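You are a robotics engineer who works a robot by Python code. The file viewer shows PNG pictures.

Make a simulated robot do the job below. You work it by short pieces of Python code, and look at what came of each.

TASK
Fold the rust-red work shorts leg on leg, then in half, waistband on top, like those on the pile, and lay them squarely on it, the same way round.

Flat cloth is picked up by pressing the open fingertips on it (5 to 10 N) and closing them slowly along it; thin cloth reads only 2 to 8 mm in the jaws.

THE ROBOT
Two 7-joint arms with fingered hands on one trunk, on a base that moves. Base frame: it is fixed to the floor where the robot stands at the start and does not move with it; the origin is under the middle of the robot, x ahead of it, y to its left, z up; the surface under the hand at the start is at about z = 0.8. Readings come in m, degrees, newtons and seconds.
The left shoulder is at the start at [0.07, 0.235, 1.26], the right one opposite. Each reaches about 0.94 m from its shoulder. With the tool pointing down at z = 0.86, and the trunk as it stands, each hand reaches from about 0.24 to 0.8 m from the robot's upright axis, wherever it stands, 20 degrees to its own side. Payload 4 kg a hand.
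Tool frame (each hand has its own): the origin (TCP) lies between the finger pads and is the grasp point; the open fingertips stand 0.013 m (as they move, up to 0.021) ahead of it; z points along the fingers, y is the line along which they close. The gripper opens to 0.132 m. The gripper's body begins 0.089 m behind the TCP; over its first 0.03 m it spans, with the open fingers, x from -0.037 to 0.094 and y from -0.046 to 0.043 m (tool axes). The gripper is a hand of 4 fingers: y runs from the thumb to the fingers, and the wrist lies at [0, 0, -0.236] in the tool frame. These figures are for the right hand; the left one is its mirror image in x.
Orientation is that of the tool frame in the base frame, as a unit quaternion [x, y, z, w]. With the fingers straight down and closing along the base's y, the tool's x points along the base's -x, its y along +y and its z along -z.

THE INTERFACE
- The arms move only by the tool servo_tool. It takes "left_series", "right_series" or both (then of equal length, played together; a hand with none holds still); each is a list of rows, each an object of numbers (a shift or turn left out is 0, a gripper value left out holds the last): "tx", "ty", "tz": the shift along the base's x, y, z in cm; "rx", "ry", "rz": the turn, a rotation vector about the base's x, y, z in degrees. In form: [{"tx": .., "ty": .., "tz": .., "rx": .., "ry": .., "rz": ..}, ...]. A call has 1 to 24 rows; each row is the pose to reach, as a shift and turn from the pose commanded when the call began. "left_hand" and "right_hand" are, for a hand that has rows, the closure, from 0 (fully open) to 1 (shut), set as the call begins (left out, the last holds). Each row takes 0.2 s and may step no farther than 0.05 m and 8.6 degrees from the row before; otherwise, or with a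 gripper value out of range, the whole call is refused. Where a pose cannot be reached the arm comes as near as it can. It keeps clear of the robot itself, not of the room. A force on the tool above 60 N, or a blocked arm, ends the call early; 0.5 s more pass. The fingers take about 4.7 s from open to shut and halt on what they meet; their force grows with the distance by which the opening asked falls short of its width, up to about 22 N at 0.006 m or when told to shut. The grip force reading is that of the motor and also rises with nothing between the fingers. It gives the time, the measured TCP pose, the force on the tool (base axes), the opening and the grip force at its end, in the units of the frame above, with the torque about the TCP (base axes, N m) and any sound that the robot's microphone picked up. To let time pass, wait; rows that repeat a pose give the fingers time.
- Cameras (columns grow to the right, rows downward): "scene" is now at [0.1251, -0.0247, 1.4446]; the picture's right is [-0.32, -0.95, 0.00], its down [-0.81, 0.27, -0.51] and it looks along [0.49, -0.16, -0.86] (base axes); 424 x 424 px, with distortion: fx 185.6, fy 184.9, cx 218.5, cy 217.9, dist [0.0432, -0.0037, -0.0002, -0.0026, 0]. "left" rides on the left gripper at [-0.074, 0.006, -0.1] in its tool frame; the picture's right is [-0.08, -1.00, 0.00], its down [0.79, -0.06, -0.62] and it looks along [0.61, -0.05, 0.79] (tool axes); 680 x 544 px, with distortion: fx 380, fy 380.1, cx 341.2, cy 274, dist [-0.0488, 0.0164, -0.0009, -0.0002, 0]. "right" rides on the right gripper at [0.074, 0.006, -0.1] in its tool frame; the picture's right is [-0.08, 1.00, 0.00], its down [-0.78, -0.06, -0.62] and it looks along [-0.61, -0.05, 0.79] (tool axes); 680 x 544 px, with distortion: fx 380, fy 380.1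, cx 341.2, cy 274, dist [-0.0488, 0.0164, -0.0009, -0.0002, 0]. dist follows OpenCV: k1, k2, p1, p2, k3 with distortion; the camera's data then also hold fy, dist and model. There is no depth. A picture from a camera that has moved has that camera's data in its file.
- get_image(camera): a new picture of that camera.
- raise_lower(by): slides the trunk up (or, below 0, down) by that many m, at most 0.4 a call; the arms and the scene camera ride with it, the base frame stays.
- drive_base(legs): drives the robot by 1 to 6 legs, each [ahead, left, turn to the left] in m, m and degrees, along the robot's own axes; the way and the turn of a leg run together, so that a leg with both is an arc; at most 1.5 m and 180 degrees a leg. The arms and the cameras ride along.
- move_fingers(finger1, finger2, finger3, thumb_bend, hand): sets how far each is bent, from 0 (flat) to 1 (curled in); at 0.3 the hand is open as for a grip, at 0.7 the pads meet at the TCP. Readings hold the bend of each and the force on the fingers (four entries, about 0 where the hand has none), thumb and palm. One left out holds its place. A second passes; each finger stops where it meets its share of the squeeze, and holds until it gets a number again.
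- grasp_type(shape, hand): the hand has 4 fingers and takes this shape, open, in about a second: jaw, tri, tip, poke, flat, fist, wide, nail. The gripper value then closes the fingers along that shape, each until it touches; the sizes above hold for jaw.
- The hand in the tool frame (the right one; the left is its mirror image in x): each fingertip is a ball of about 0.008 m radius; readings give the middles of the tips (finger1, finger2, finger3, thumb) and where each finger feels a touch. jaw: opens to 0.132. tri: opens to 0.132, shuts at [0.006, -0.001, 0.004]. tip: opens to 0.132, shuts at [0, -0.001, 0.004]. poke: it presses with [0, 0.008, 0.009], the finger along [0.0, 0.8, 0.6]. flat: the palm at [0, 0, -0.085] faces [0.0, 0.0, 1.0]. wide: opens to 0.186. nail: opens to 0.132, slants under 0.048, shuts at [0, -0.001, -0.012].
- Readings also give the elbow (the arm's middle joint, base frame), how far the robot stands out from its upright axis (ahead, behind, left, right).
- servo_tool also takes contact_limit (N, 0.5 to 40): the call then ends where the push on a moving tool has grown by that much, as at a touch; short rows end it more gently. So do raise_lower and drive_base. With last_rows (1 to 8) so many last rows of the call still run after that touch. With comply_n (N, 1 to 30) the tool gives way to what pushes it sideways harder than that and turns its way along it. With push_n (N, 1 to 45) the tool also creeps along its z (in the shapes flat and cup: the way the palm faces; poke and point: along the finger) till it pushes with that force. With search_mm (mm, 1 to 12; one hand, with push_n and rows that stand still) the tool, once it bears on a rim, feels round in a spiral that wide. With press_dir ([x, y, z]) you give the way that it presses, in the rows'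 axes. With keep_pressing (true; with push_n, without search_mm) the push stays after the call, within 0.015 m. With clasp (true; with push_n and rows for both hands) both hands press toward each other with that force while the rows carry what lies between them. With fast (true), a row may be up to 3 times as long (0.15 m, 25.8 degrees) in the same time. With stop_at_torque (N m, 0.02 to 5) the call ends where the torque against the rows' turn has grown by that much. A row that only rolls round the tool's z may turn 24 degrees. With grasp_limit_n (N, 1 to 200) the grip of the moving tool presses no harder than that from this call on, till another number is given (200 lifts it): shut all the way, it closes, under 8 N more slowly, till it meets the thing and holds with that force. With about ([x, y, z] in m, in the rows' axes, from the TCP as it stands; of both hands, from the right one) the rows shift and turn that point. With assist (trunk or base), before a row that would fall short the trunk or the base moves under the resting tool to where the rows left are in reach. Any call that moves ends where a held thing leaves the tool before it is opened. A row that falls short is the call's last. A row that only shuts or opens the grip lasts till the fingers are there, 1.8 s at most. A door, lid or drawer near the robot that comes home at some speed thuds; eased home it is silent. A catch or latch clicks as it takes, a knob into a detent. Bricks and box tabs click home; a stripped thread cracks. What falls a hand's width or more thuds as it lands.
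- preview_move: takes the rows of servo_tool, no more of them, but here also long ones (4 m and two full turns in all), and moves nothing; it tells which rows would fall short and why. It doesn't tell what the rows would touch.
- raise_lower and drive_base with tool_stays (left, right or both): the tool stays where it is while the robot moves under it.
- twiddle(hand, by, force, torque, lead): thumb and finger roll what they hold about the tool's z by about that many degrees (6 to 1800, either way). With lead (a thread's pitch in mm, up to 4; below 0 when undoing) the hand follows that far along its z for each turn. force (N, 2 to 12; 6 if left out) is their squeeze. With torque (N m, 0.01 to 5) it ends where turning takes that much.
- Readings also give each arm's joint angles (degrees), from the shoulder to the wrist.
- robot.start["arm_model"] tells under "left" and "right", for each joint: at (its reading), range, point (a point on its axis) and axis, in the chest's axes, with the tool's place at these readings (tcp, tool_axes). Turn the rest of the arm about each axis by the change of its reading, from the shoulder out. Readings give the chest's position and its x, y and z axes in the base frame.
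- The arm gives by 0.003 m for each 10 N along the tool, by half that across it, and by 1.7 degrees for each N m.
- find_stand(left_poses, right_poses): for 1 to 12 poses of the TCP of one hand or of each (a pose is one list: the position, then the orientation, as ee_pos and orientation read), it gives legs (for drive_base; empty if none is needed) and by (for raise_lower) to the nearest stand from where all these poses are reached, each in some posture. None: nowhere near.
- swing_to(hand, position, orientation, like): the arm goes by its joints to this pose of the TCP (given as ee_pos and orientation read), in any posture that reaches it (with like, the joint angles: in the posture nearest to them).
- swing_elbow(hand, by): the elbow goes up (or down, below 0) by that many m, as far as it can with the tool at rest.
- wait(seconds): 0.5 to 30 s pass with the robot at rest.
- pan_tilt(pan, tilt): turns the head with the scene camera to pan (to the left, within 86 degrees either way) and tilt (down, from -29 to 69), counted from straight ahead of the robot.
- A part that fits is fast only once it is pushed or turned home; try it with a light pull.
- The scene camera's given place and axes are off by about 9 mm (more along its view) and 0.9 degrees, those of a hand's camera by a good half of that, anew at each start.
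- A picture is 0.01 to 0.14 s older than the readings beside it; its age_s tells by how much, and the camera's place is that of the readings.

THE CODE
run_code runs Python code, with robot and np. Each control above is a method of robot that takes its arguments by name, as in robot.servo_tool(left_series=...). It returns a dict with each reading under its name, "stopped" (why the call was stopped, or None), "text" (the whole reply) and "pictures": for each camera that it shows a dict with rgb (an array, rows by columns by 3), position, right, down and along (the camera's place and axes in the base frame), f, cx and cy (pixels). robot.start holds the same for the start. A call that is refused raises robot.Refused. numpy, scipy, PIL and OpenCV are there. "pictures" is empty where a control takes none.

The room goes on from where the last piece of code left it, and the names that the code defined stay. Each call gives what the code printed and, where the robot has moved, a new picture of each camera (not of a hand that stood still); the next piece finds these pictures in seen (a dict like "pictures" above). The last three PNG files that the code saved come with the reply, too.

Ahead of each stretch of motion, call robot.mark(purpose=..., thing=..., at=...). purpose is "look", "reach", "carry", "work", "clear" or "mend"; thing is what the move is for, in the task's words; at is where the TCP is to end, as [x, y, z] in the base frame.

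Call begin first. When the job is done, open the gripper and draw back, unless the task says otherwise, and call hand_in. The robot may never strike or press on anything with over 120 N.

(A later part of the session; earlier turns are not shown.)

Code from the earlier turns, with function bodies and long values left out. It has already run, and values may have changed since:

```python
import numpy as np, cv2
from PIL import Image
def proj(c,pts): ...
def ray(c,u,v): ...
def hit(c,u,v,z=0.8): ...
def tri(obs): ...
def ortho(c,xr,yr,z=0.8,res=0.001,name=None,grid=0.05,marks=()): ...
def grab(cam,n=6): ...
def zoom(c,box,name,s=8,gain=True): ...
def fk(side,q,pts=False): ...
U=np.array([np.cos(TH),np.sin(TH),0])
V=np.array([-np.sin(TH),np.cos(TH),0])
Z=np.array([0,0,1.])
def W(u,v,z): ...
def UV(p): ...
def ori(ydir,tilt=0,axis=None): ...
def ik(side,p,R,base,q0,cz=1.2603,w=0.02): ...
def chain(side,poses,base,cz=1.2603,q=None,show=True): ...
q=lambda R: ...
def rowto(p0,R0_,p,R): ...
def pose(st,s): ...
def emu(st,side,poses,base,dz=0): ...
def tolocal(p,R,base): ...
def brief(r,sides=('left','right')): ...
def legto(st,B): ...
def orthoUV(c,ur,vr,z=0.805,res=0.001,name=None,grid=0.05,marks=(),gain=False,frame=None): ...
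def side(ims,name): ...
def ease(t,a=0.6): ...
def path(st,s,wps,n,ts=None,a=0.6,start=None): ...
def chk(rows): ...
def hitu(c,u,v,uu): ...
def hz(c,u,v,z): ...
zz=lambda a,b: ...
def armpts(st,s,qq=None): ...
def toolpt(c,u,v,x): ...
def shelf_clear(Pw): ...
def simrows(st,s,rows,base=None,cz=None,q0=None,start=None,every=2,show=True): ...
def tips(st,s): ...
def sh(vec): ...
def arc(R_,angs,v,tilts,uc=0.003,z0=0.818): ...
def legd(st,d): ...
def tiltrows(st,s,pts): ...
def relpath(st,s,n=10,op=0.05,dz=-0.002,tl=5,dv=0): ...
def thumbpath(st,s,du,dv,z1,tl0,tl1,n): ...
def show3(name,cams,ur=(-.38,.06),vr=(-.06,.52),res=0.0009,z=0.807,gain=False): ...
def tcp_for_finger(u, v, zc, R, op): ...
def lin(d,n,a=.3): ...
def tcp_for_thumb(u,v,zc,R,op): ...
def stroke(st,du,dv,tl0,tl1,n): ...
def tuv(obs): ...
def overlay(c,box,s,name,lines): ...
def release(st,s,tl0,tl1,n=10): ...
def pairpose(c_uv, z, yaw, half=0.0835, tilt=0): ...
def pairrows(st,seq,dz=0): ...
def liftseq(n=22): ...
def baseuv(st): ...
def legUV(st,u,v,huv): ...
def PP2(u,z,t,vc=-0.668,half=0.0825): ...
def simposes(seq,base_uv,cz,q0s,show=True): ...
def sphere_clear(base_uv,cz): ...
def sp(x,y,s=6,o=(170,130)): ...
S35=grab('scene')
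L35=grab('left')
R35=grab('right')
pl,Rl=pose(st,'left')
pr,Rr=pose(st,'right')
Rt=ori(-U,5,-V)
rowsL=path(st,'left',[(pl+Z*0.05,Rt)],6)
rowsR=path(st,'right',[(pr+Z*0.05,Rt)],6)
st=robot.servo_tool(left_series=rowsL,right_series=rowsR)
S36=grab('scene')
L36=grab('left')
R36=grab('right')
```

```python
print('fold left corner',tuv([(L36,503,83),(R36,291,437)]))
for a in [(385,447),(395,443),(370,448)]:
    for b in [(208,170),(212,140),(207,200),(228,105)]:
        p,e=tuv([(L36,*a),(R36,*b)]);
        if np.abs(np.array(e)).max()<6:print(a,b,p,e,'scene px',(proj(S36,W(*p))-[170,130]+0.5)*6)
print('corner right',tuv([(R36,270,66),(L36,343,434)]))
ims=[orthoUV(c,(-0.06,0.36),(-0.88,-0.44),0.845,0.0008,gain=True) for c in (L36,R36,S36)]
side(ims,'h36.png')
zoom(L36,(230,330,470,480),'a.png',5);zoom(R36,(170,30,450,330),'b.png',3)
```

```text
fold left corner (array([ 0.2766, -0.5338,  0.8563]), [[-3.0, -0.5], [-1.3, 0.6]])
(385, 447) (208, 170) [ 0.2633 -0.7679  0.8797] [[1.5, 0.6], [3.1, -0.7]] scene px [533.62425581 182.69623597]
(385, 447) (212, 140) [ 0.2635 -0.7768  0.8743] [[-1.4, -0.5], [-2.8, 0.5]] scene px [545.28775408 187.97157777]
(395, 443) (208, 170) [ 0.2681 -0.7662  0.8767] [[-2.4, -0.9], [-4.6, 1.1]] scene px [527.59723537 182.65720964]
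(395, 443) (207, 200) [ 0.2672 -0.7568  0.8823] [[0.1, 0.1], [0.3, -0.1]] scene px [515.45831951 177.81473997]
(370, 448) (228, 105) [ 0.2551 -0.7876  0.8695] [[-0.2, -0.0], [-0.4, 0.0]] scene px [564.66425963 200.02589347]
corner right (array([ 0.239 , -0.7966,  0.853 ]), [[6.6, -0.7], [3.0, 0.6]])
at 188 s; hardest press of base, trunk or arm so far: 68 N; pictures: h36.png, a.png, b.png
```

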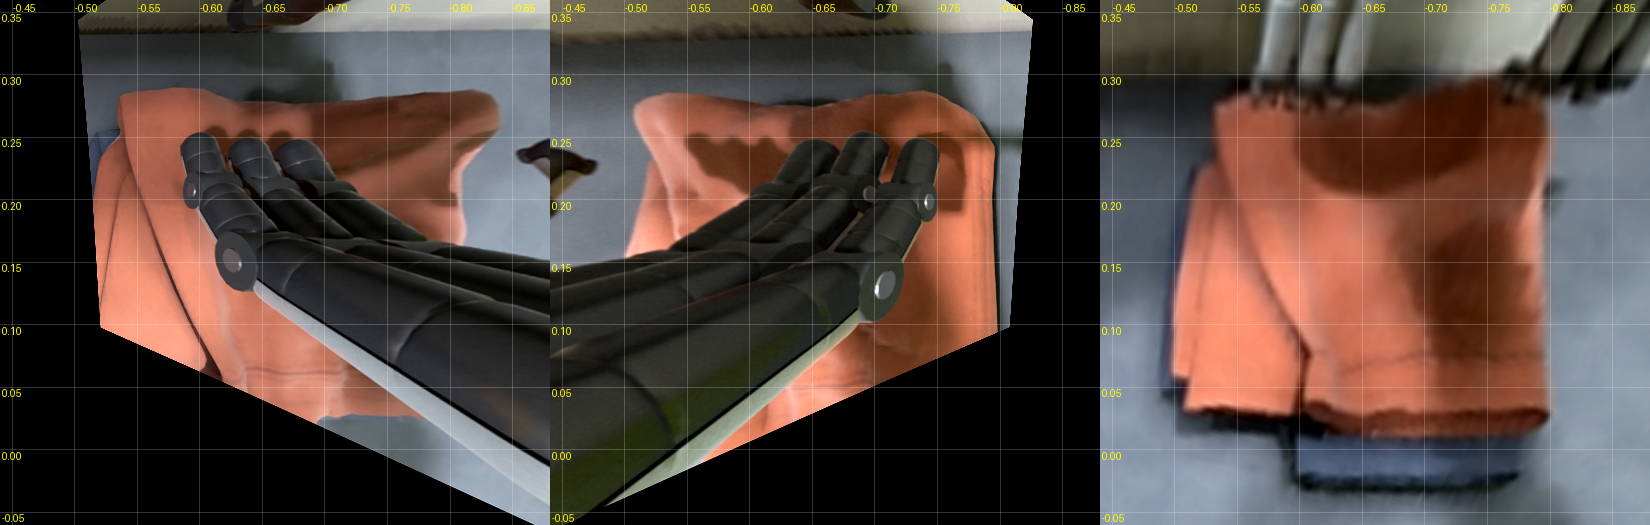

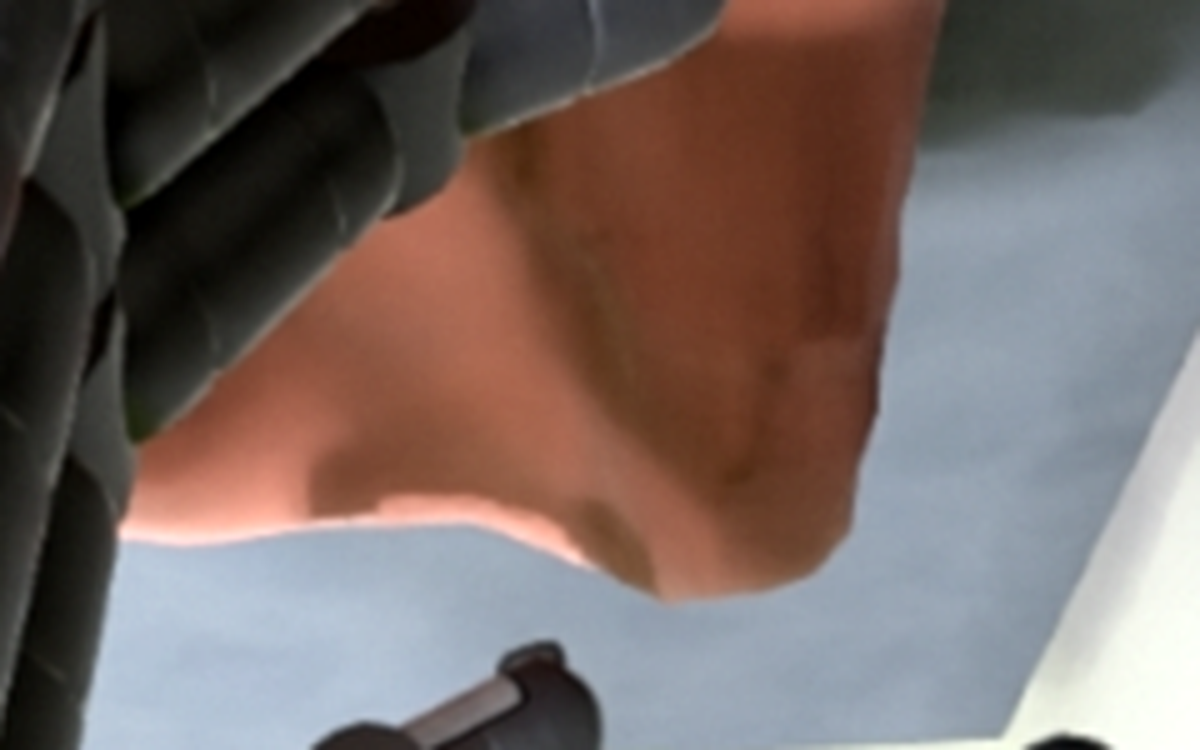

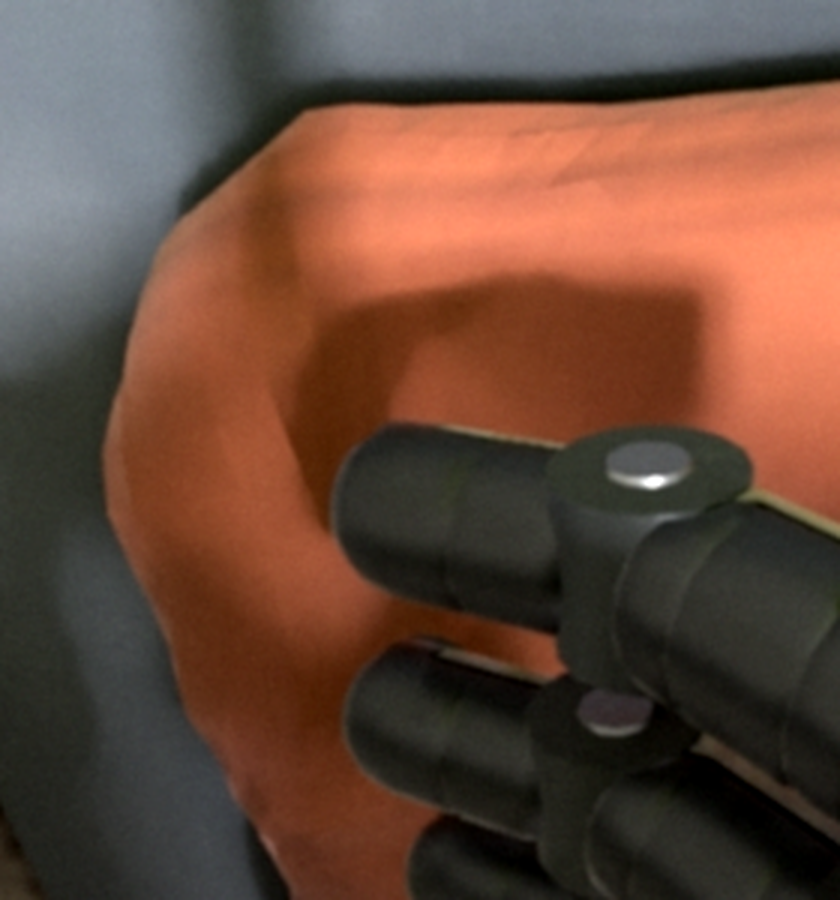

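```python
Rv=ori(-U)
pA=W(0.240,-0.755,0.897);pB=W(0.247,-0.757,0.851)
rowsR=path(st,'right',[(pA,Rv),(pB,Rv)],10,a=0.8);rowsR+= [rowsR[-1]]*2
print(chk(rowsR));print(robot.preview_move(right_series=rowsR)['text'][:300])
simrows(st,'right',rowsR,every=5)
robot.mark(purpose='work',thing='rust-red work shorts, pat the corner of the fold flat',at=[float(x) for x in pB])
st=robot.servo_tool(right_series=rowsR);brief(st)
S37=grab('scene');L37=grab('left');R37=grab('right')
zoom(S37,(170,130,350,260),'s37.png',6);zoom(L37,(230,330,500,520),'a.png',4)
```

```text
(np.float64(1.13), np.float64(1.32))
every row is in reach
right fingertips at the last pose, as now bent (base frame): [[0.776, -1.197, 0.852], [0.782, -1.175, 0.852], [0.782, -1.151, 0.852], [0.849, -1.184, 0.849]]
right 0 [ 0.217 -0.747  0.909] [ 117.   12. -131.   62.  -68.   37.  -51.] e 0.000 elb [-0.1  -0.8   1.25] w5 [ 0.17 -0.71  1.2 ] clear 0.101
right 5 [ 0.244 -0.756  0.886] [ 111.    1. -146.   42.  -64.   55.  -56.] e 0.000 elb [-0.07 -0.75  1.21] w5 [ 0.21 -0.7   1.17] clear 0.131
right 10 [ 0.247 -0.757  0.851] [ 107.    1. -144.   40.  -64.   51.  -57.] e 0.000 elb [-0.06 -0.75  1.19] w5 [ 0.21 -0.71  1.14] clear 0.155
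right 11 [ 0.247 -0.757  0.851] [ 107.    1. -144.   40.  -64.   51.  -57.] e 0.000 elb [-0.06 -0.75  1.19] w5 [ 0.21 -0.71  1.14] clear 0.155
t 191.0 stopped None base [0.1309, -0.7924, -17.2] chest [0.1465, -0.7888, 1.11]
left [ 0.7614 -0.9939  0.9095] uv [ 0.215 -0.581] F [0.0, -0.1, -0.3] w 0.0553 gf 0.1 ff [0.1, 0.1, 0.0, 0.1, 0.0, 0.1] q [118.4, -8.8, -129.2, 57.3, -66.0, 41.5, -13.7]
right [ 0.7703 -1.1731  0.8512] uv [ 0.247 -0.758] F [-0.2, -0.2, 0.4] w 0.0587 gf 0.0 ff [0.0, 0.0, 0.0, 0.1, 0.0, 0.0] q [106.6, 1.9, -139.3, 38.8, -69.1, 47.9, -61.1]
at 191 s; hardest press of base, trunk or arm so far: 68 N; pictures: scene, right, s37.png, a.png
```

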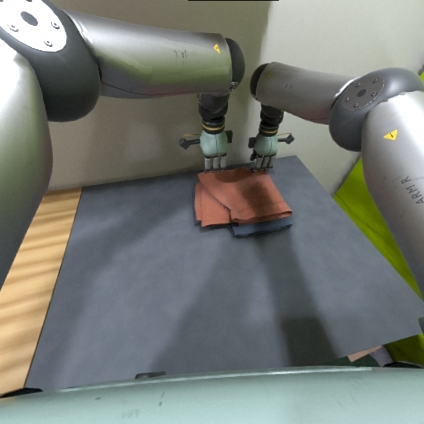

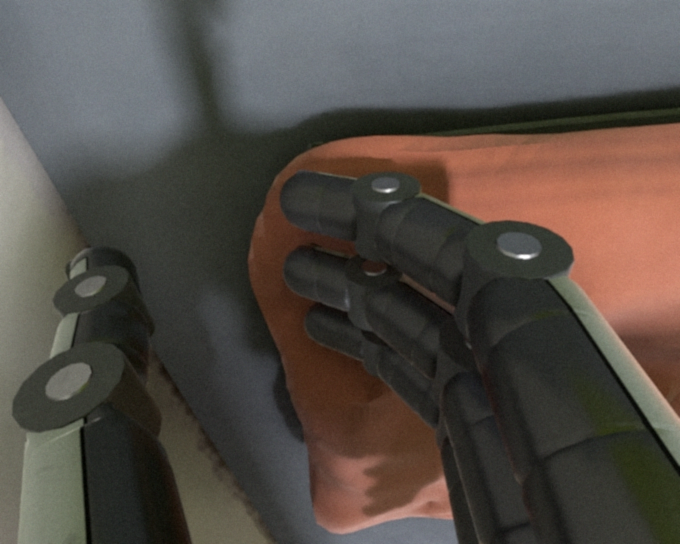

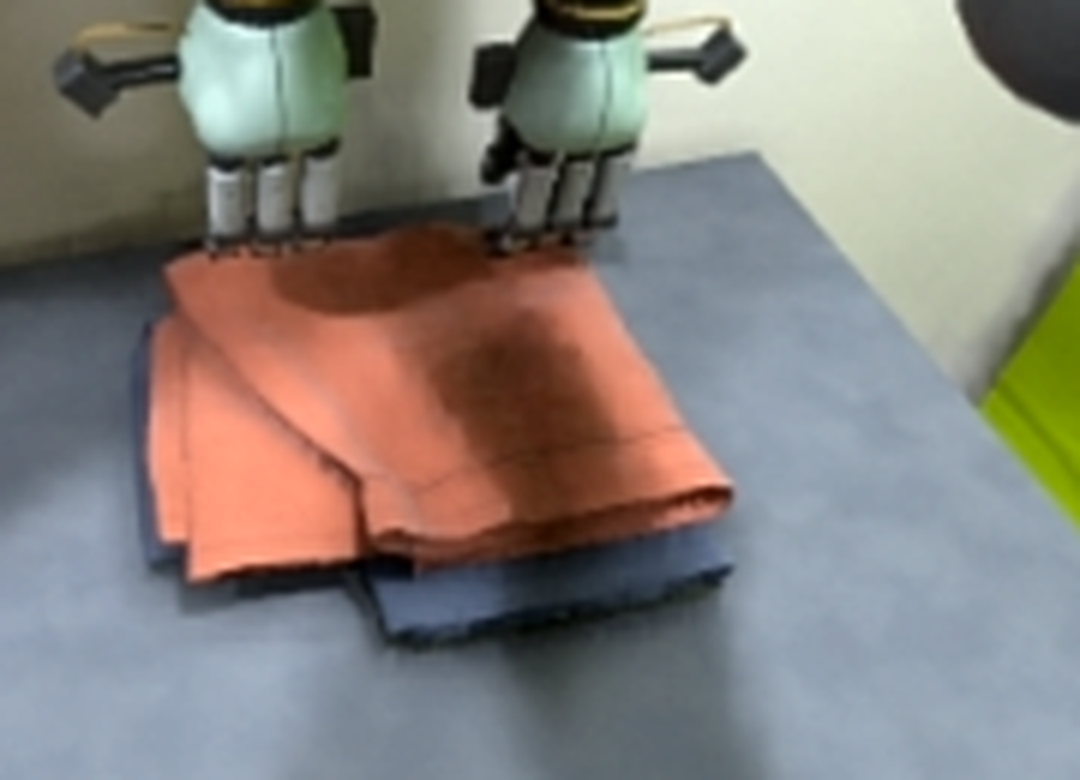

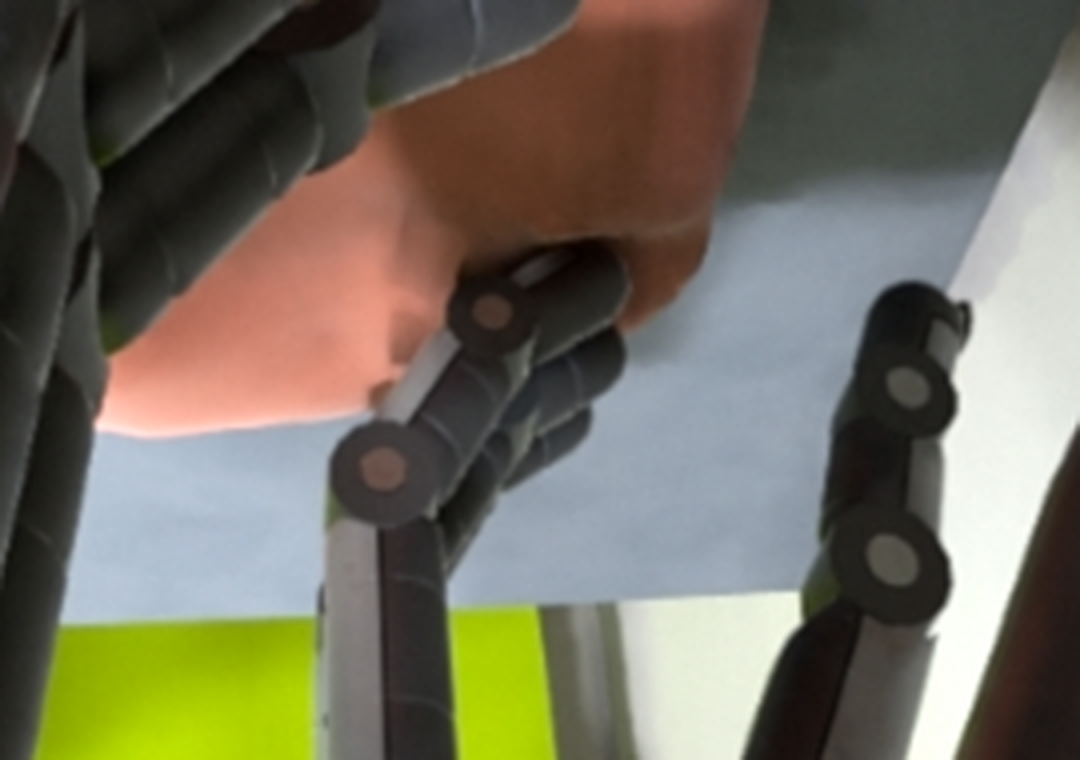

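```python
st=robot.servo_tool(right_series=lin(-Z*0.012,4),contact_limit=3);brief(st)
pr,Rr=pose(st,'right')
pU=W(0.243,-0.757,0.91)
rowsR=path(st,'right',[(pU,ori(-U,5,-V))],7)
robot.mark(purpose='clear',thing='rust-red work shorts, lift the hand off',at=[float(x) for x in pU])
st=robot.servo_tool(right_series=rowsR);brief(st)
S38=grab('scene');L38=grab('left');R38=grab('right')
zoom(S38,(170,130,350,260),'s38.png',6);zoom(L38,(230,330,470,480),'a.png',5)
```

```text
t 192.2 stopped None base [0.1309, -0.7924, -17.2] chest [0.1464, -0.7887, 1.11]
left [ 0.7613 -0.9939  0.9095] uv [ 0.215 -0.581] F [0.0, -0.2, -0.3] w 0.0553 gf 0.1 ff [0.1, 0.0, 0.0, 0.1, 0.0, 0.2] q [118.4, -8.8, -129.2, 57.3, -66.0, 41.5, -13.7]
right [ 0.7714 -1.173   0.8399] uv [ 0.248 -0.758] F [-0.3, 0.0, 1.9] w 0.0585 gf 0.1 ff [0.0, 0.0, 0.1, 0.1, 0.1, 0.1] q [105.4, 1.8, -139.2, 38.4, -68.3, 47.3, -60.6]
t 194.1 stopped None base [0.1309, -0.7924, -17.2] chest [0.1464, -0.7889, 1.11]
left [ 0.7614 -0.9939  0.9094] uv [ 0.215 -0.581] F [0.2, 0.0, -0.4] w 0.0553 gf 0.1 ff [0.0, 0.0, 0.1, 0.0, 0.0, 0.0] q [118.4, -8.8, -129.2, 57.3, -66.0, 41.5, -13.7]
right [ 0.7668 -1.1721  0.9094] uv [ 0.243 -0.757] F [-0.8, 0.1, -0.8] w 0.0585 gf 0.1 ff [0.1, 0.0, 0.1, 0.0, 0.0, 0.0] q [114.6, 9.4, -130.1, 52.1, -71.0, 37.8, -57.1]
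at 194 s; hardest press of base, trunk or arm so far: 68 N; pictures: scene, right, s38.png, a.png
```

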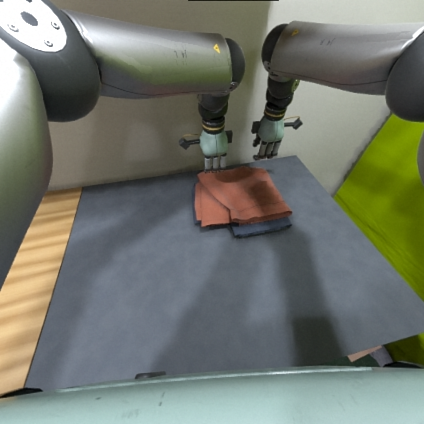

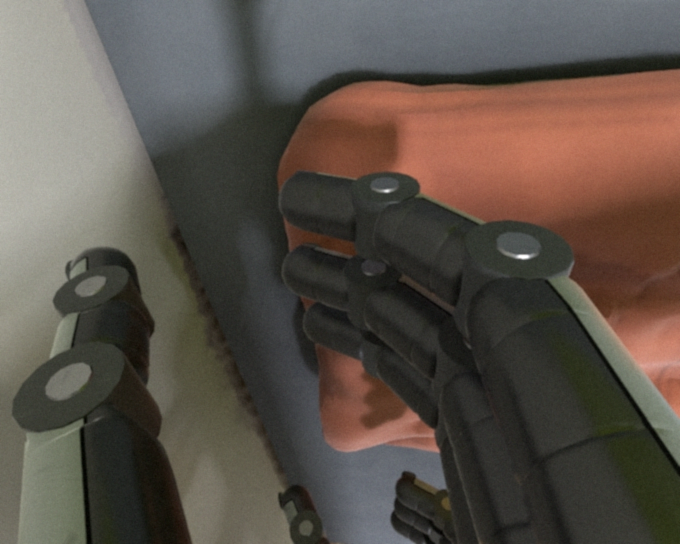

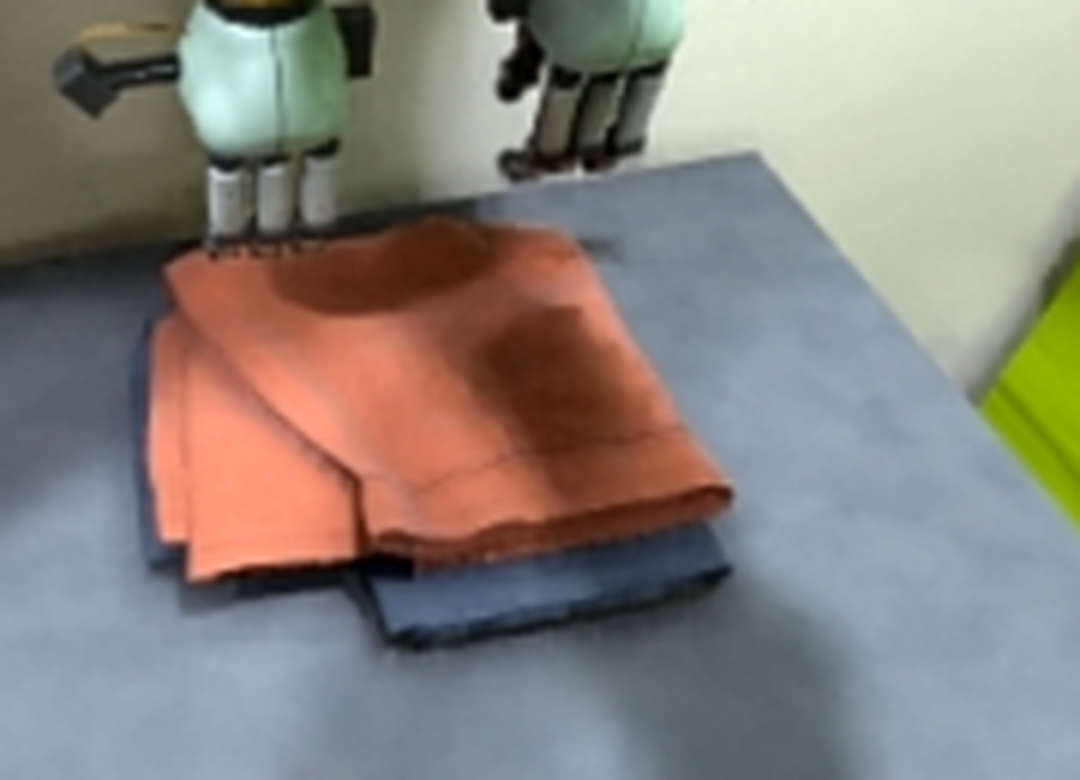

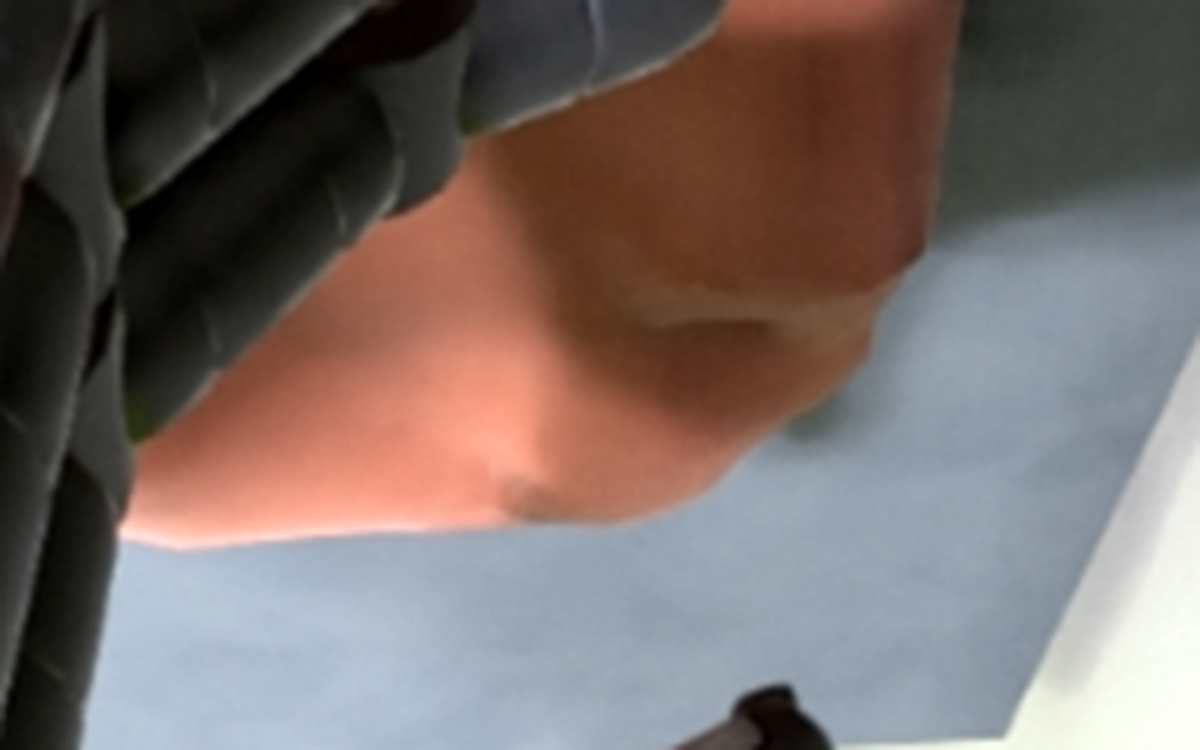

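```python
wl=[(W(0.12,-0.555,0.912),ori(-U,15,-V)),(W(0.02,-0.51,0.92),ori(-U,20,-V)),(W(-0.09,-0.44,0.945),ori(-U,18,-V))]
wr=[(W(0.14,-0.775,0.915),ori(-U,12,-V)),(W(0.03,-0.80,0.925),ori(-U,16,-V)),(W(-0.09,-0.82,0.945),ori(-U,15,-V))]
rowsL=path(st,'left',wl,16);rowsR=path(st,'right',wr,16)
print(chk(rowsL),chk(rowsR))
simrows(st,'left',rowsL);simrows(st,'right',rowsR,every=3)
print(robot.preview_move(left_series=rowsL,right_series=rowsR)['text'][:40])
```

```text
(np.float64(2.93), np.float64(2.33)) (np.float64(2.88), np.float64(1.54))
left 0 [ 0.205 -0.58   0.909] [ 118.   -7. -127.   61.  -66.   39.  -12.] e 0.000 elb [-0.02 -0.36  1.26] w5 [ 0.13 -0.59  1.2 ] clear 0.080
left 2 [ 0.177 -0.573  0.91 ] [ 121.   -2. -122.   75.  -65.   30.   -4.] e 0.000 elb [-0.02 -0.33  1.27] w5 [ 0.09 -0.57  1.2 ] clear 0.062
left 4 [ 0.137 -0.561  0.911] [ 125.    3. -119.   91.  -64.   21.    7.] e 0.000 elb [-0.03 -0.3   1.3 ] w5 [ 0.04 -0.56  1.21] clear 0.044
left 6 [ 0.088 -0.543  0.914] [ 129.    6. -117.  106.  -63.   16.   17.] e 0.000 elb [-0.04 -0.28  1.32] w5 [-0.02 -0.54  1.21] clear 0.032
left 8 [ 0.035 -0.518  0.918] [ 133.    8. -114.  120.  -64.   12.   28.] e 0.000 elb [-0.06 -0.26  1.34] w5 [-0.08 -0.51  1.21] clear 0.028
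left 10 [-0.013 -0.491  0.925] [ 137.   11. -111.  131.  -64.   13.   37.] e 0.000 elb [-0.07 -0.24  1.36] w5 [-0.13 -0.48  1.22] clear 0.034
left 12 [-0.053 -0.466  0.934] [ 140.   13. -106.  139.  -64.   16.   43.] e 0.000 elb [-0.08 -0.22  1.37] w5 [-0.17 -0.45  1.22] clear 0.043
left 14 [-0.081 -0.447  0.942] [125.  17. -87. 144. -84.  18.  47.] e 0.001 elb [-0.03 -0.21  1.31] w5 [-0.19 -0.43  1.23] clear 0.036
left 15 [-0.09  -0.44   0.945] [125.  17. -86. 144. -84.  21.  47.] e 0.005 elb [-0.03 -0.21  1.31] w5 [-0.2  -0.43  1.24] clear 0.034
right 0 [ 0.234 -0.759  0.91 ] [ 116.   12. -131.   57.  -68.   37.  -54.] e 0.000 elb [-0.09 -0.8   1.24] w5 [ 0.18 -0.72  1.2 ] clear 0.105
right 3 [ 0.184 -0.767  0.912] [ 121.   25. -125.   80.  -67.   24.  -45.] e 0.000 elb [-0.13 -0.87  1.26] w5 [ 0.11 -0.74  1.21] clear 0.102
right 6 [ 0.109 -0.782  0.917] [ 126.   40. -121.  104.  -68.   14.  -38.] e 0.000 elb [-0.2  -0.94  1.26] w5 [ 0.02 -0.77  1.22] clear 0.118
right 9 [ 0.027 -0.801  0.925] [ 132.   54. -120.  123.  -72.    9.  -33.] e 0.000 elb [-0.27 -0.99  1.25] w5 [-0.07 -0.79  1.22] clear 0.141
right 12 [-0.046 -0.813  0.936] [ 139.   64. -120.  136.  -79.   12.  -31.] e 0.000 elb [-0.33 -1.02  1.23] w5 [-0.14 -0.8   1.23] clear 0.176
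right 15 [-0.09  -0.82   0.945] [ 144.   71. -118.  143.  -84.   16.  -30.] e 0.000 elb [-0.36 -1.03  1.22] w5 [-0.19 -0.81  1.24] clear 0.208
left hand would fall short: row 15, 16 (
at 194 s; hardest press of base, trunk or arm so far: 68 N; pictures: scene
```

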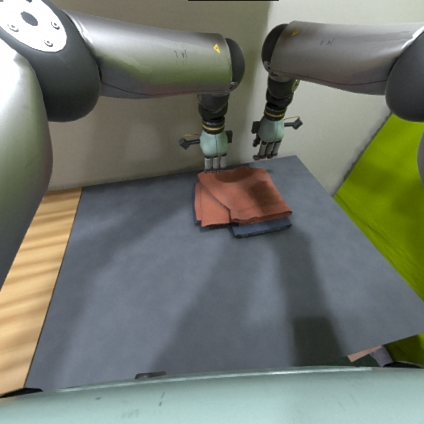

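```python
def RR(t):return ori(-U,t,-V)
wl=[(W(0.15,-0.585,0.916),RR(20)),(W(0.08,-0.59,0.935),RR(30)),(W(0.0,-0.59,0.975),RR(30)),(W(-0.07,-0.58,1.02),RR(24))]
wr=[(W(0.165,-0.765,0.918),RR(16)),(W(0.09,-0.775,0.937),RR(22)),(W(0.005,-0.785,0.975),RR(22)),(W(-0.07,-0.79,1.02),RR(18))]
rowsL=path(st,'left',wl,18);rowsR=path(st,'right',wr,18)
print(chk(rowsL),chk(rowsR))
simrows(st,'left',rowsL);simrows(st,'right',rowsR,every=4)
print(robot.preview_move(left_series=rowsL,right_series=rowsR)['text'][:120]);print(st['stops so far'])
```

```text
(np.float64(2.77), np.float64(3.62)) (np.float64(2.8), np.float64(2.47))
left 0 [ 0.208 -0.582  0.91 ] [ 118.   -8. -127.   60.  -66.   38.  -12.] e 0.000 elb [-0.02 -0.36  1.26] w5 [ 0.13 -0.59  1.2 ] clear 0.081
left 2 [ 0.188 -0.583  0.911] [ 120.   -4. -122.   72.  -65.   28.   -4.] e 0.000 elb [-0.02 -0.34  1.27] w5 [ 0.09 -0.59  1.2 ] clear 0.066
left 4 [ 0.159 -0.584  0.915] [ 123.   -1. -119.   86.  -65.   18.    6.] e 0.000 elb [-0.03 -0.32  1.29] w5 [ 0.04 -0.58  1.2 ] clear 0.051
left 6 [ 0.122 -0.587  0.922] [ 128.   -2. -117.   97.  -65.   11.   17.] e 0.000 elb [-0.04 -0.32  1.31] w5 [-0.02 -0.58  1.2 ] clear 0.041
left 8 [ 0.079 -0.59   0.935] [ 133.   -5. -115.  107.  -66.    8.   28.] e 0.000 elb [-0.07 -0.34  1.34] w5 [-0.09 -0.59  1.2 ] clear 0.044
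left 10 [ 0.031 -0.591  0.958] [ 140.   -6. -111.  113.  -66.   12.   35.] e 0.000 elb [-0.1  -0.34  1.36] w5 [-0.14 -0.58  1.22] clear 0.062
left 12 [-0.012 -0.589  0.982] [ 145.   -6. -106.  117.  -66.   18.   40.] e 0.000 elb [-0.13 -0.34  1.39] w5 [-0.18 -0.57  1.24] clear 0.085
left 14 [-0.043 -0.585  1.001] [ 148.   -4. -102.  118.  -66.   24.   42.] e 0.000 elb [-0.14 -0.32  1.4 ] w5 [-0.2  -0.56  1.27] clear 0.100
left 16 [-0.063 -0.582  1.015] [ 150.   -3. -100.  119.  -66.   28.   42.] e 0.000 elb [-0.15 -0.31  1.41] w5 [-0.22 -0.56  1.28] clear 0.108
left 17 [-0.07 -0.58  1.02] [151.  -2. -99. 119. -66.  29.  43.] e 0.000 elb [-0.15 -0.31  1.41] w5 [-0.22 -0.55  1.29] clear 0.111
right 0 [ 0.235 -0.758  0.91 ] [ 116.   12. -131.   58.  -68.   36.  -54.] e 0.000 elb [-0.09 -0.8   1.24] w5 [ 0.18 -0.72  1.2 ] clear 0.105
right 4 [ 0.178 -0.763  0.916] [ 121.   30. -121.   88.  -66.   16.  -42.] e 0.000 elb [-0.15 -0.9   1.26] w5 [ 0.09 -0.75  1.21] clear 0.108
right 8 [ 0.089 -0.775  0.937] [ 127.   48. -117.  116.  -69.    4.  -32.] e 0.000 elb [-0.23 -0.97  1.25] w5 [-0.03 -0.77  1.23] clear 0.124
right 12 [-0.006 -0.786  0.981] [ 141.   58. -117.  133.  -76.   12.  -27.] e 0.000 elb [-0.31 -1.    1.26] w5 [-0.13 -0.78  1.27] clear 0.149
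right 16 [-0.063 -0.79   1.015] [ 152.   62. -116.  138.  -81.   24.  -25.] e 0.000 elb [-0.35 -1.01  1.27] w5 [-0.19 -0.78  1.3 ] clear 0.169
right 17 [-0.07 -0.79  1.02] [ 153.   62. -116.  138.  -82.   26.  -25.] e 0.000 elb [-0.35 -1.01  1.27] w5 [-0.19 -0.78  1.3 ] clear 0.170
every row is in reach
left fingertips at the last pose, as now bent (base frame): [[0.493, -0.934, 1.026], [0.488, -0.95
1
at 194 s; hardest press of base, trunk or arm so far: 68 N; pictures: scene
```

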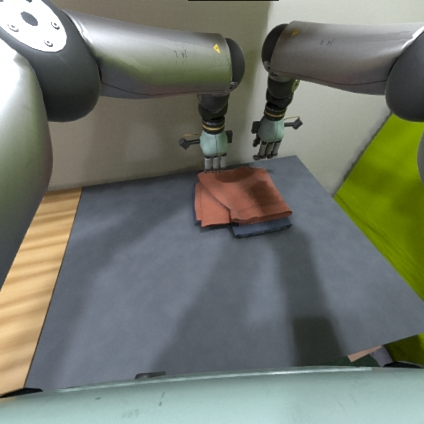

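```python
robot.mark(purpose='clear',thing='rust-red work shorts, draw the hands back',at=[float(x) for x in wr[-1][0]])
st=robot.servo_tool(left_series=rowsL,right_series=rowsR,left_hand=0.0,right_hand=0.0);brief(st)
print(st['stops so far'],st['left_bend'],st['right_bend'])
S39=grab('scene');L39=grab('left');R39=grab('right')
zoom(S39,(170,130,350,260),'s39.png',6)
ims=[orthoUV(c,(-0.06,0.36),(-0.88,-0.44),0.84,0.0008,gain=True) for c in (L39,R39,S39)]
side(ims,'h39.png')
```

```text
t 198.8 stopped None base [0.1309, -0.7924, -17.2] chest [0.1435, -0.7895, 1.1099]
left [ 0.4796 -0.9552  1.0199] uv [-0.07 -0.58] F [0.4, -0.6, -0.5] w 0.1316 gf 0.0 ff [0.0, 0.0, 0.0, 0.0, 0.0, 0.0] q [147.1, -1.4, -95.2, 119.3, -71.5, 27.9, 41.7]
right [ 0.4509 -1.1628  1.0197] uv [-0.071 -0.789] F [-0.4, -0.1, -0.6] w 0.1315 gf 0.0 ff [0.0, 0.1, 0.0, 0.0, 0.0, 0.0] q [152.5, 62.7, -113.5, 139.1, -82.7, 25.9, -24.7]
1 [0.3, 0.3, 0.3, 0.3] [0.3, 0.3, 0.3, 0.3]
at 199 s; hardest press of base, trunk or arm so far: 68 N; pictures: scene, right, left, s39.png, h39.png
```

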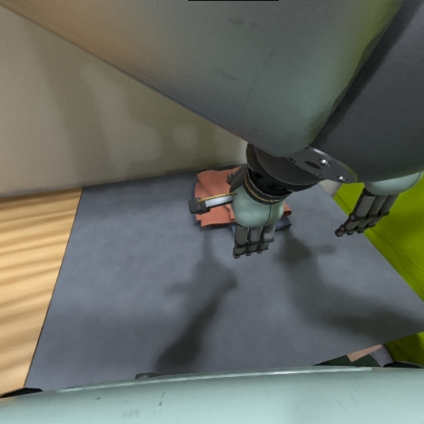

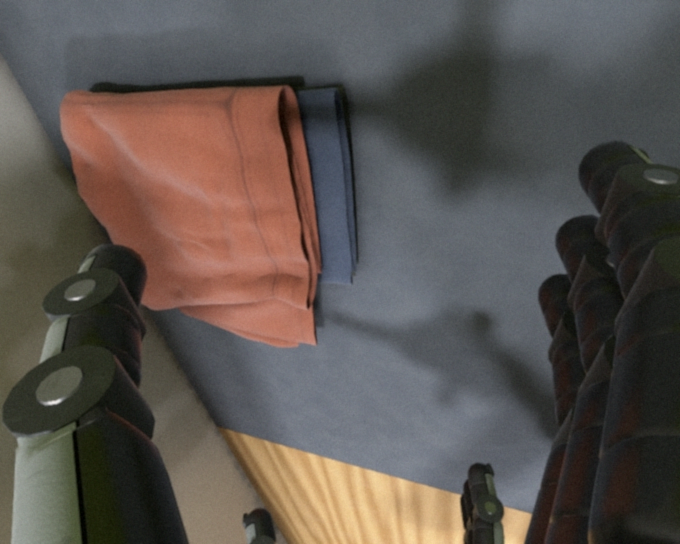

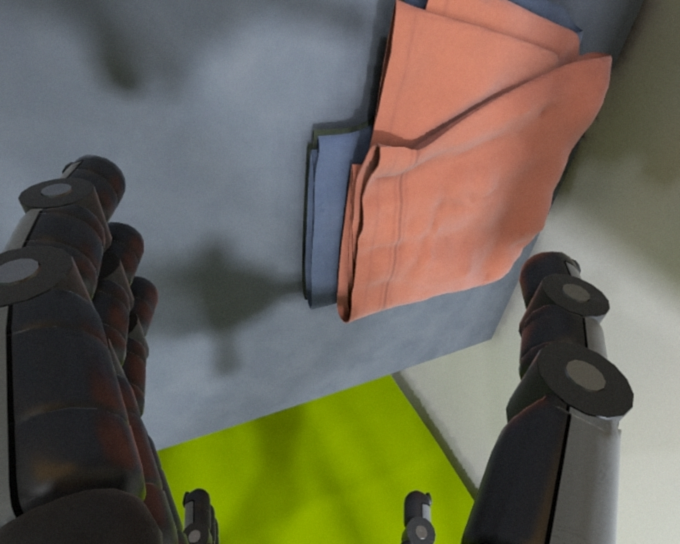

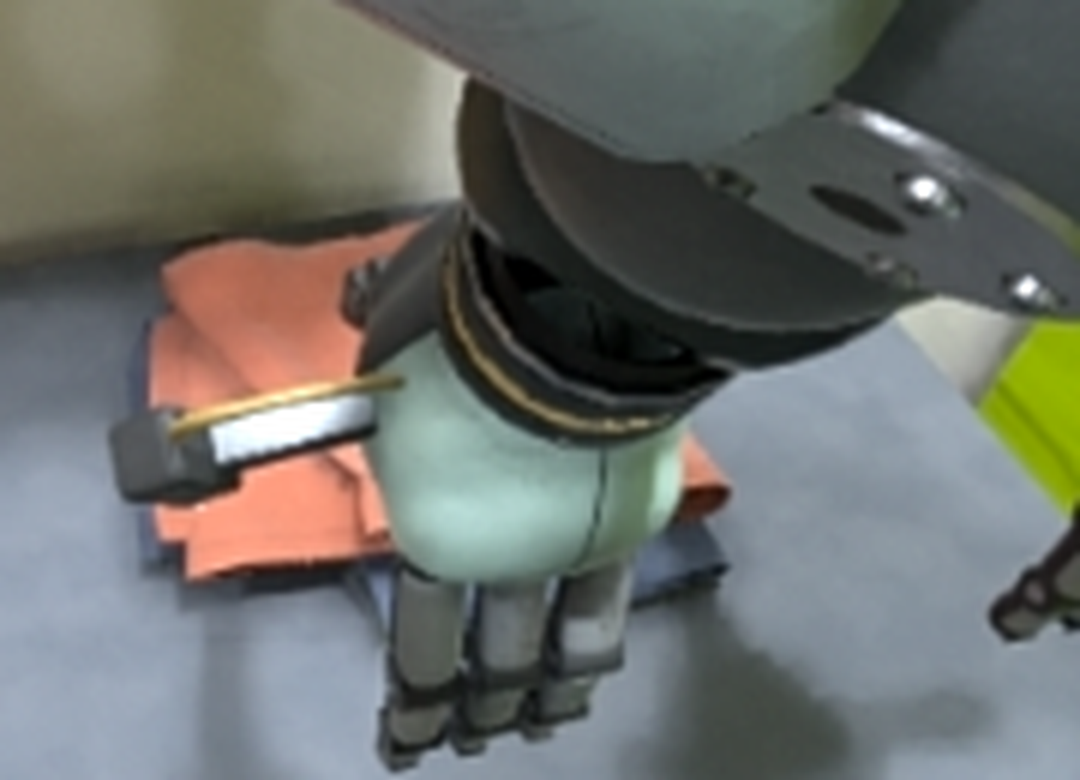

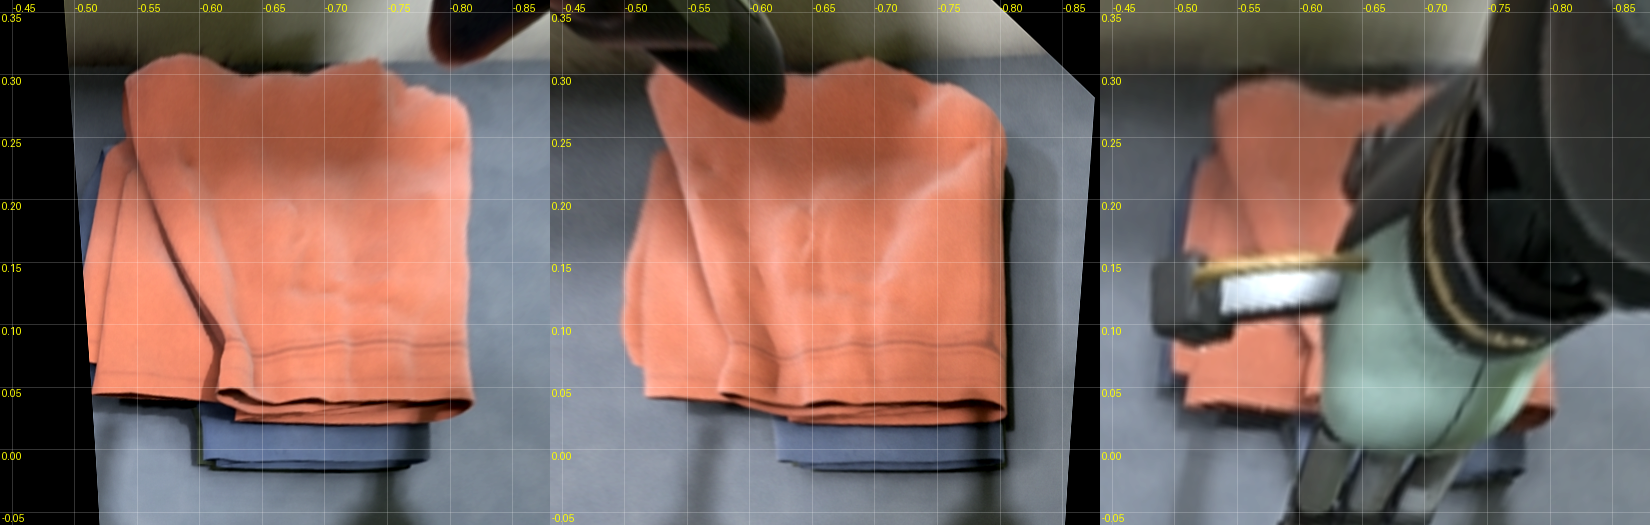

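```python
P={}
for nm,a,b in [('my wb right',(346,321),(287,85)),('my wb left',(371,146),(307,310)),('pile wb right',(312,308),(335,87)),('pile wb left',(316,137),(352,283)),('my hem',(395,1),(316,345)),('my fold left',(611,56),(146,308))]:
    P[nm],e=tuv([(L39,*a),(R39,*b)]);print(nm,P[nm],e)
ang=lambda a,b:np.degrees(np.arctan2(*(a-b)[:2]))
print('waistband angles',ang(P['my wb left'],P['my wb right']),ang(P['pile wb left'],P['pile wb right']))
L40=grab('left');print('change between stills',np.abs(L40['rgb'].astype(float)-L39['rgb']).mean())
zoom(L39,(280,0,640,340),'a.png',3);zoom(R39,(40,60,380,360),'b.png',3)
```

```text
my wb right [ 0.0292 -0.8062  0.8474] [[-2.9, -0.2], [-4.5, 0.8]]
my wb left [ 0.0279 -0.6036  0.8668] [[3.8, 0.4], [2.8, -0.6]]
pile wb right [-2.000e-04 -7.994e-01  8.230e-01] [[-1.3, 0.0], [-2.0, 0.3]]
pile wb left [-0.003 -0.609  0.824] [[-0.6, 0.0], [-0.5, 0.1]]
my hem [ 0.0444 -0.5138  0.8388] [[-1.0, -0.0], [-0.5, 0.1]]
my fold left [ 0.2779 -0.5386  0.8547] [[2.3, 0.4], [1.4, -0.7]]
waistband angles -0.36763815968908287 -0.8425242607404145
change between stills 4.8212379253171855
at 199 s; hardest press of base, trunk or arm so far: 68 N; pictures: a.png, b.png
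```

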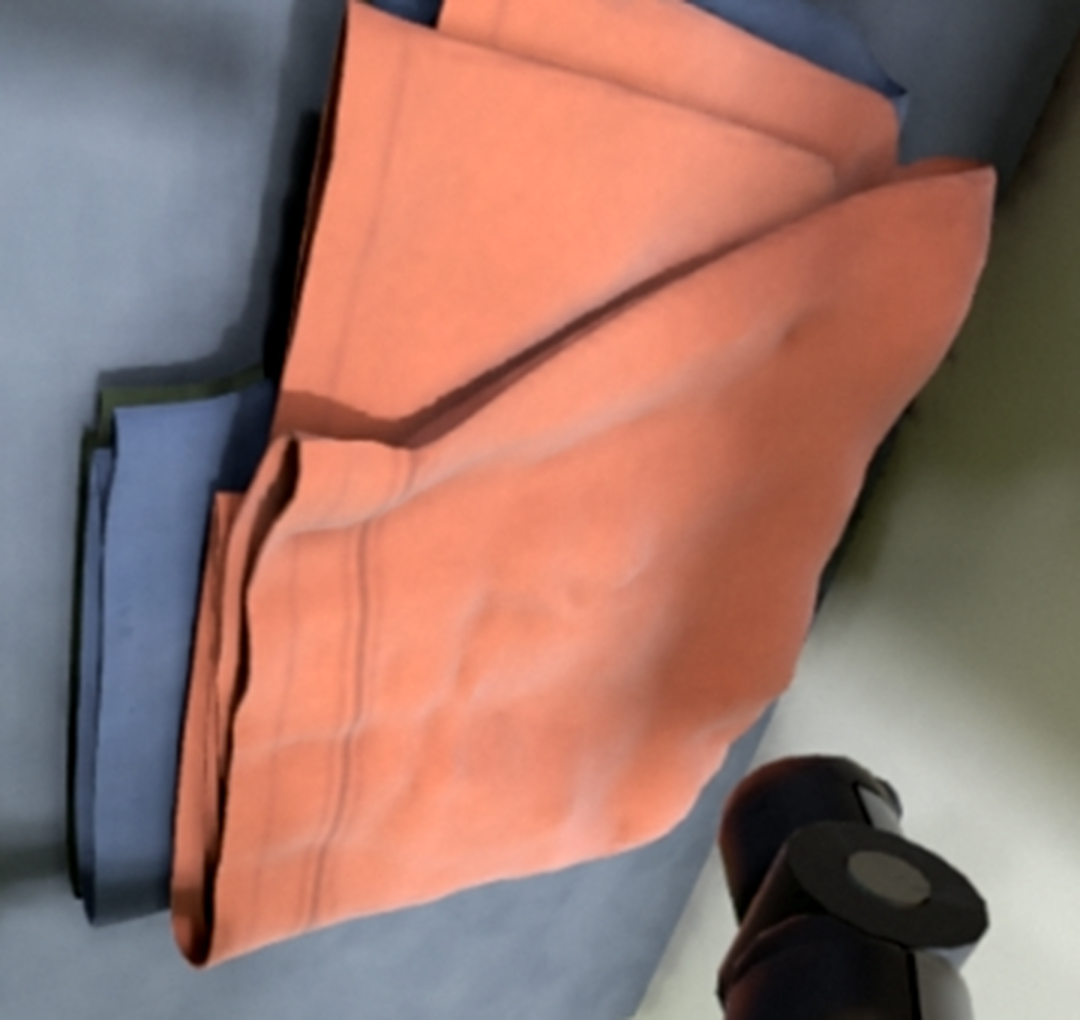

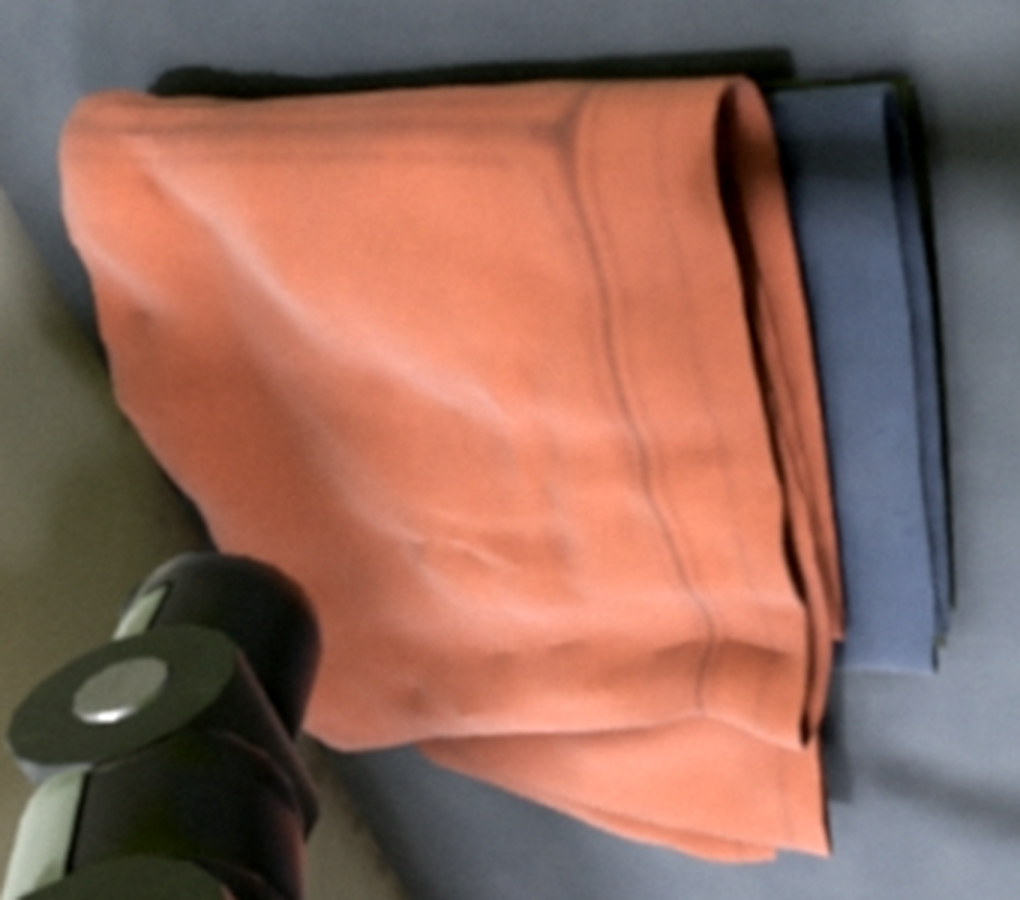

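```python
L41=grab('left');R41=grab('right')
def nd(a,b):
    a=a['rgb'].astype(float);b=b['rgb'].astype(float);return np.abs(a*b.mean()/a.mean()-b).mean(2)
print(nd(L39,L40).mean(),nd(L40,L41).mean(),nd(R39,R41).mean())
def mask(c):
    a=cv2.GaussianBlur(c['rgb'],(5,5),0).astype(float);return (a[...,0]>1.35*a[...,1])&(a[...,0]>80)
for a,b in ((L39,L41),(R39,R41)):
    m,n=mask(a),mask(b);print(m.sum(),n.sum(),(m^n).sum())
for nm,a,b in [('wb corner',(377,145),(308.5,309)),('seam left end',(417,149.5),(274,298)),('wb lower corner',(352,163.5),(321,272.5)),('pile hem/fold',(581,30),(0,0))][:3]:
    print(nm,tuv([(L41,*a),(R41,*b)]))
# plane sweep for a rough height map of the packet
def og(c,z):
    g=np.asarray(orthoUV(c,(0.0,0.32),(-0.83,-0.48),z,0.001,grid=0)).astype(np.float32)[...,0]
    return cv2.GaussianBlur(g,(0,0),1.2)-cv2.GaussianBlur(g,(0,0),7)
zs=np.arange(0.82,0.89,0.002);sc=[]
for z in zs:
    a,b=og(L41,z),og(R41,z);f=lambda x:cv2.GaussianBlur(x,(0,0),11)
    sc.append(f(a*b)/np.sqrt(f(a*a)*f(b*b)+1e-3))
sc=np.array(sc);H=zs[sc.argmax(0)];Q=sc.max(0)
for u in np.arange(0.27,0.02,-0.03):
    print('%.2f'%u,' '.join(('%.3f'%H[int((0.32-u)*1000),int((-0.48-v)*1000)] if Q[int((0.32-u)*1000),int((-0.48-v)*1000)]>0.7 else '  -  ') for v in np.arange(-0.53,-0.80,-0.03)))
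```

```text
0.7115708234044341 0.6486844886717336 1.023255493694333
57372 57416 106
49249 49194 141
wb corner (array([ 0.03 , -0.603,  0.866]), [[-0.2, 0.0], [-0.1, 0.0]])
seam left end (array([ 0.0678, -0.6093,  0.8654]), [[-0.2, 0.0], [-0.2, 0.1]])
wb lower corner (array([ 0.0248, -0.6284,  0.8374]), [[-0.8, -0.0], [-0.7, 0.1]])
0.27 0.856   -     -     -     -   0.868   -   0.856 0.848   -  
0.24   -   0.850   -     -     -   0.868   -     -   0.854 0.850
0.21   -     -     -     -     -   0.858 0.856   -     -   0.850
0.18   -   0.852   -     -     -     -     -     -     -   0.850
0.15   -     -   0.856 0.856 0.864   -     -     -     -   0.848
0.12 0.848 0.858 0.858   -     -   0.860   -     -     -   0.848
0.09 0.848   -   0.862   -     -   0.860 0.862   -     -   0.848
0.06 0.840 0.852   -     -     -   0.858 0.860 0.858 0.850 0.850
0.03   -   0.854 0.858   -     -   0.858 0.856 0.850 0.836   -
at 199 s; hardest press of base, trunk or arm so far: 68 N; pictures: none, as the robot has not moved
```

Request:
hand_in()

```text
Handed in.
```

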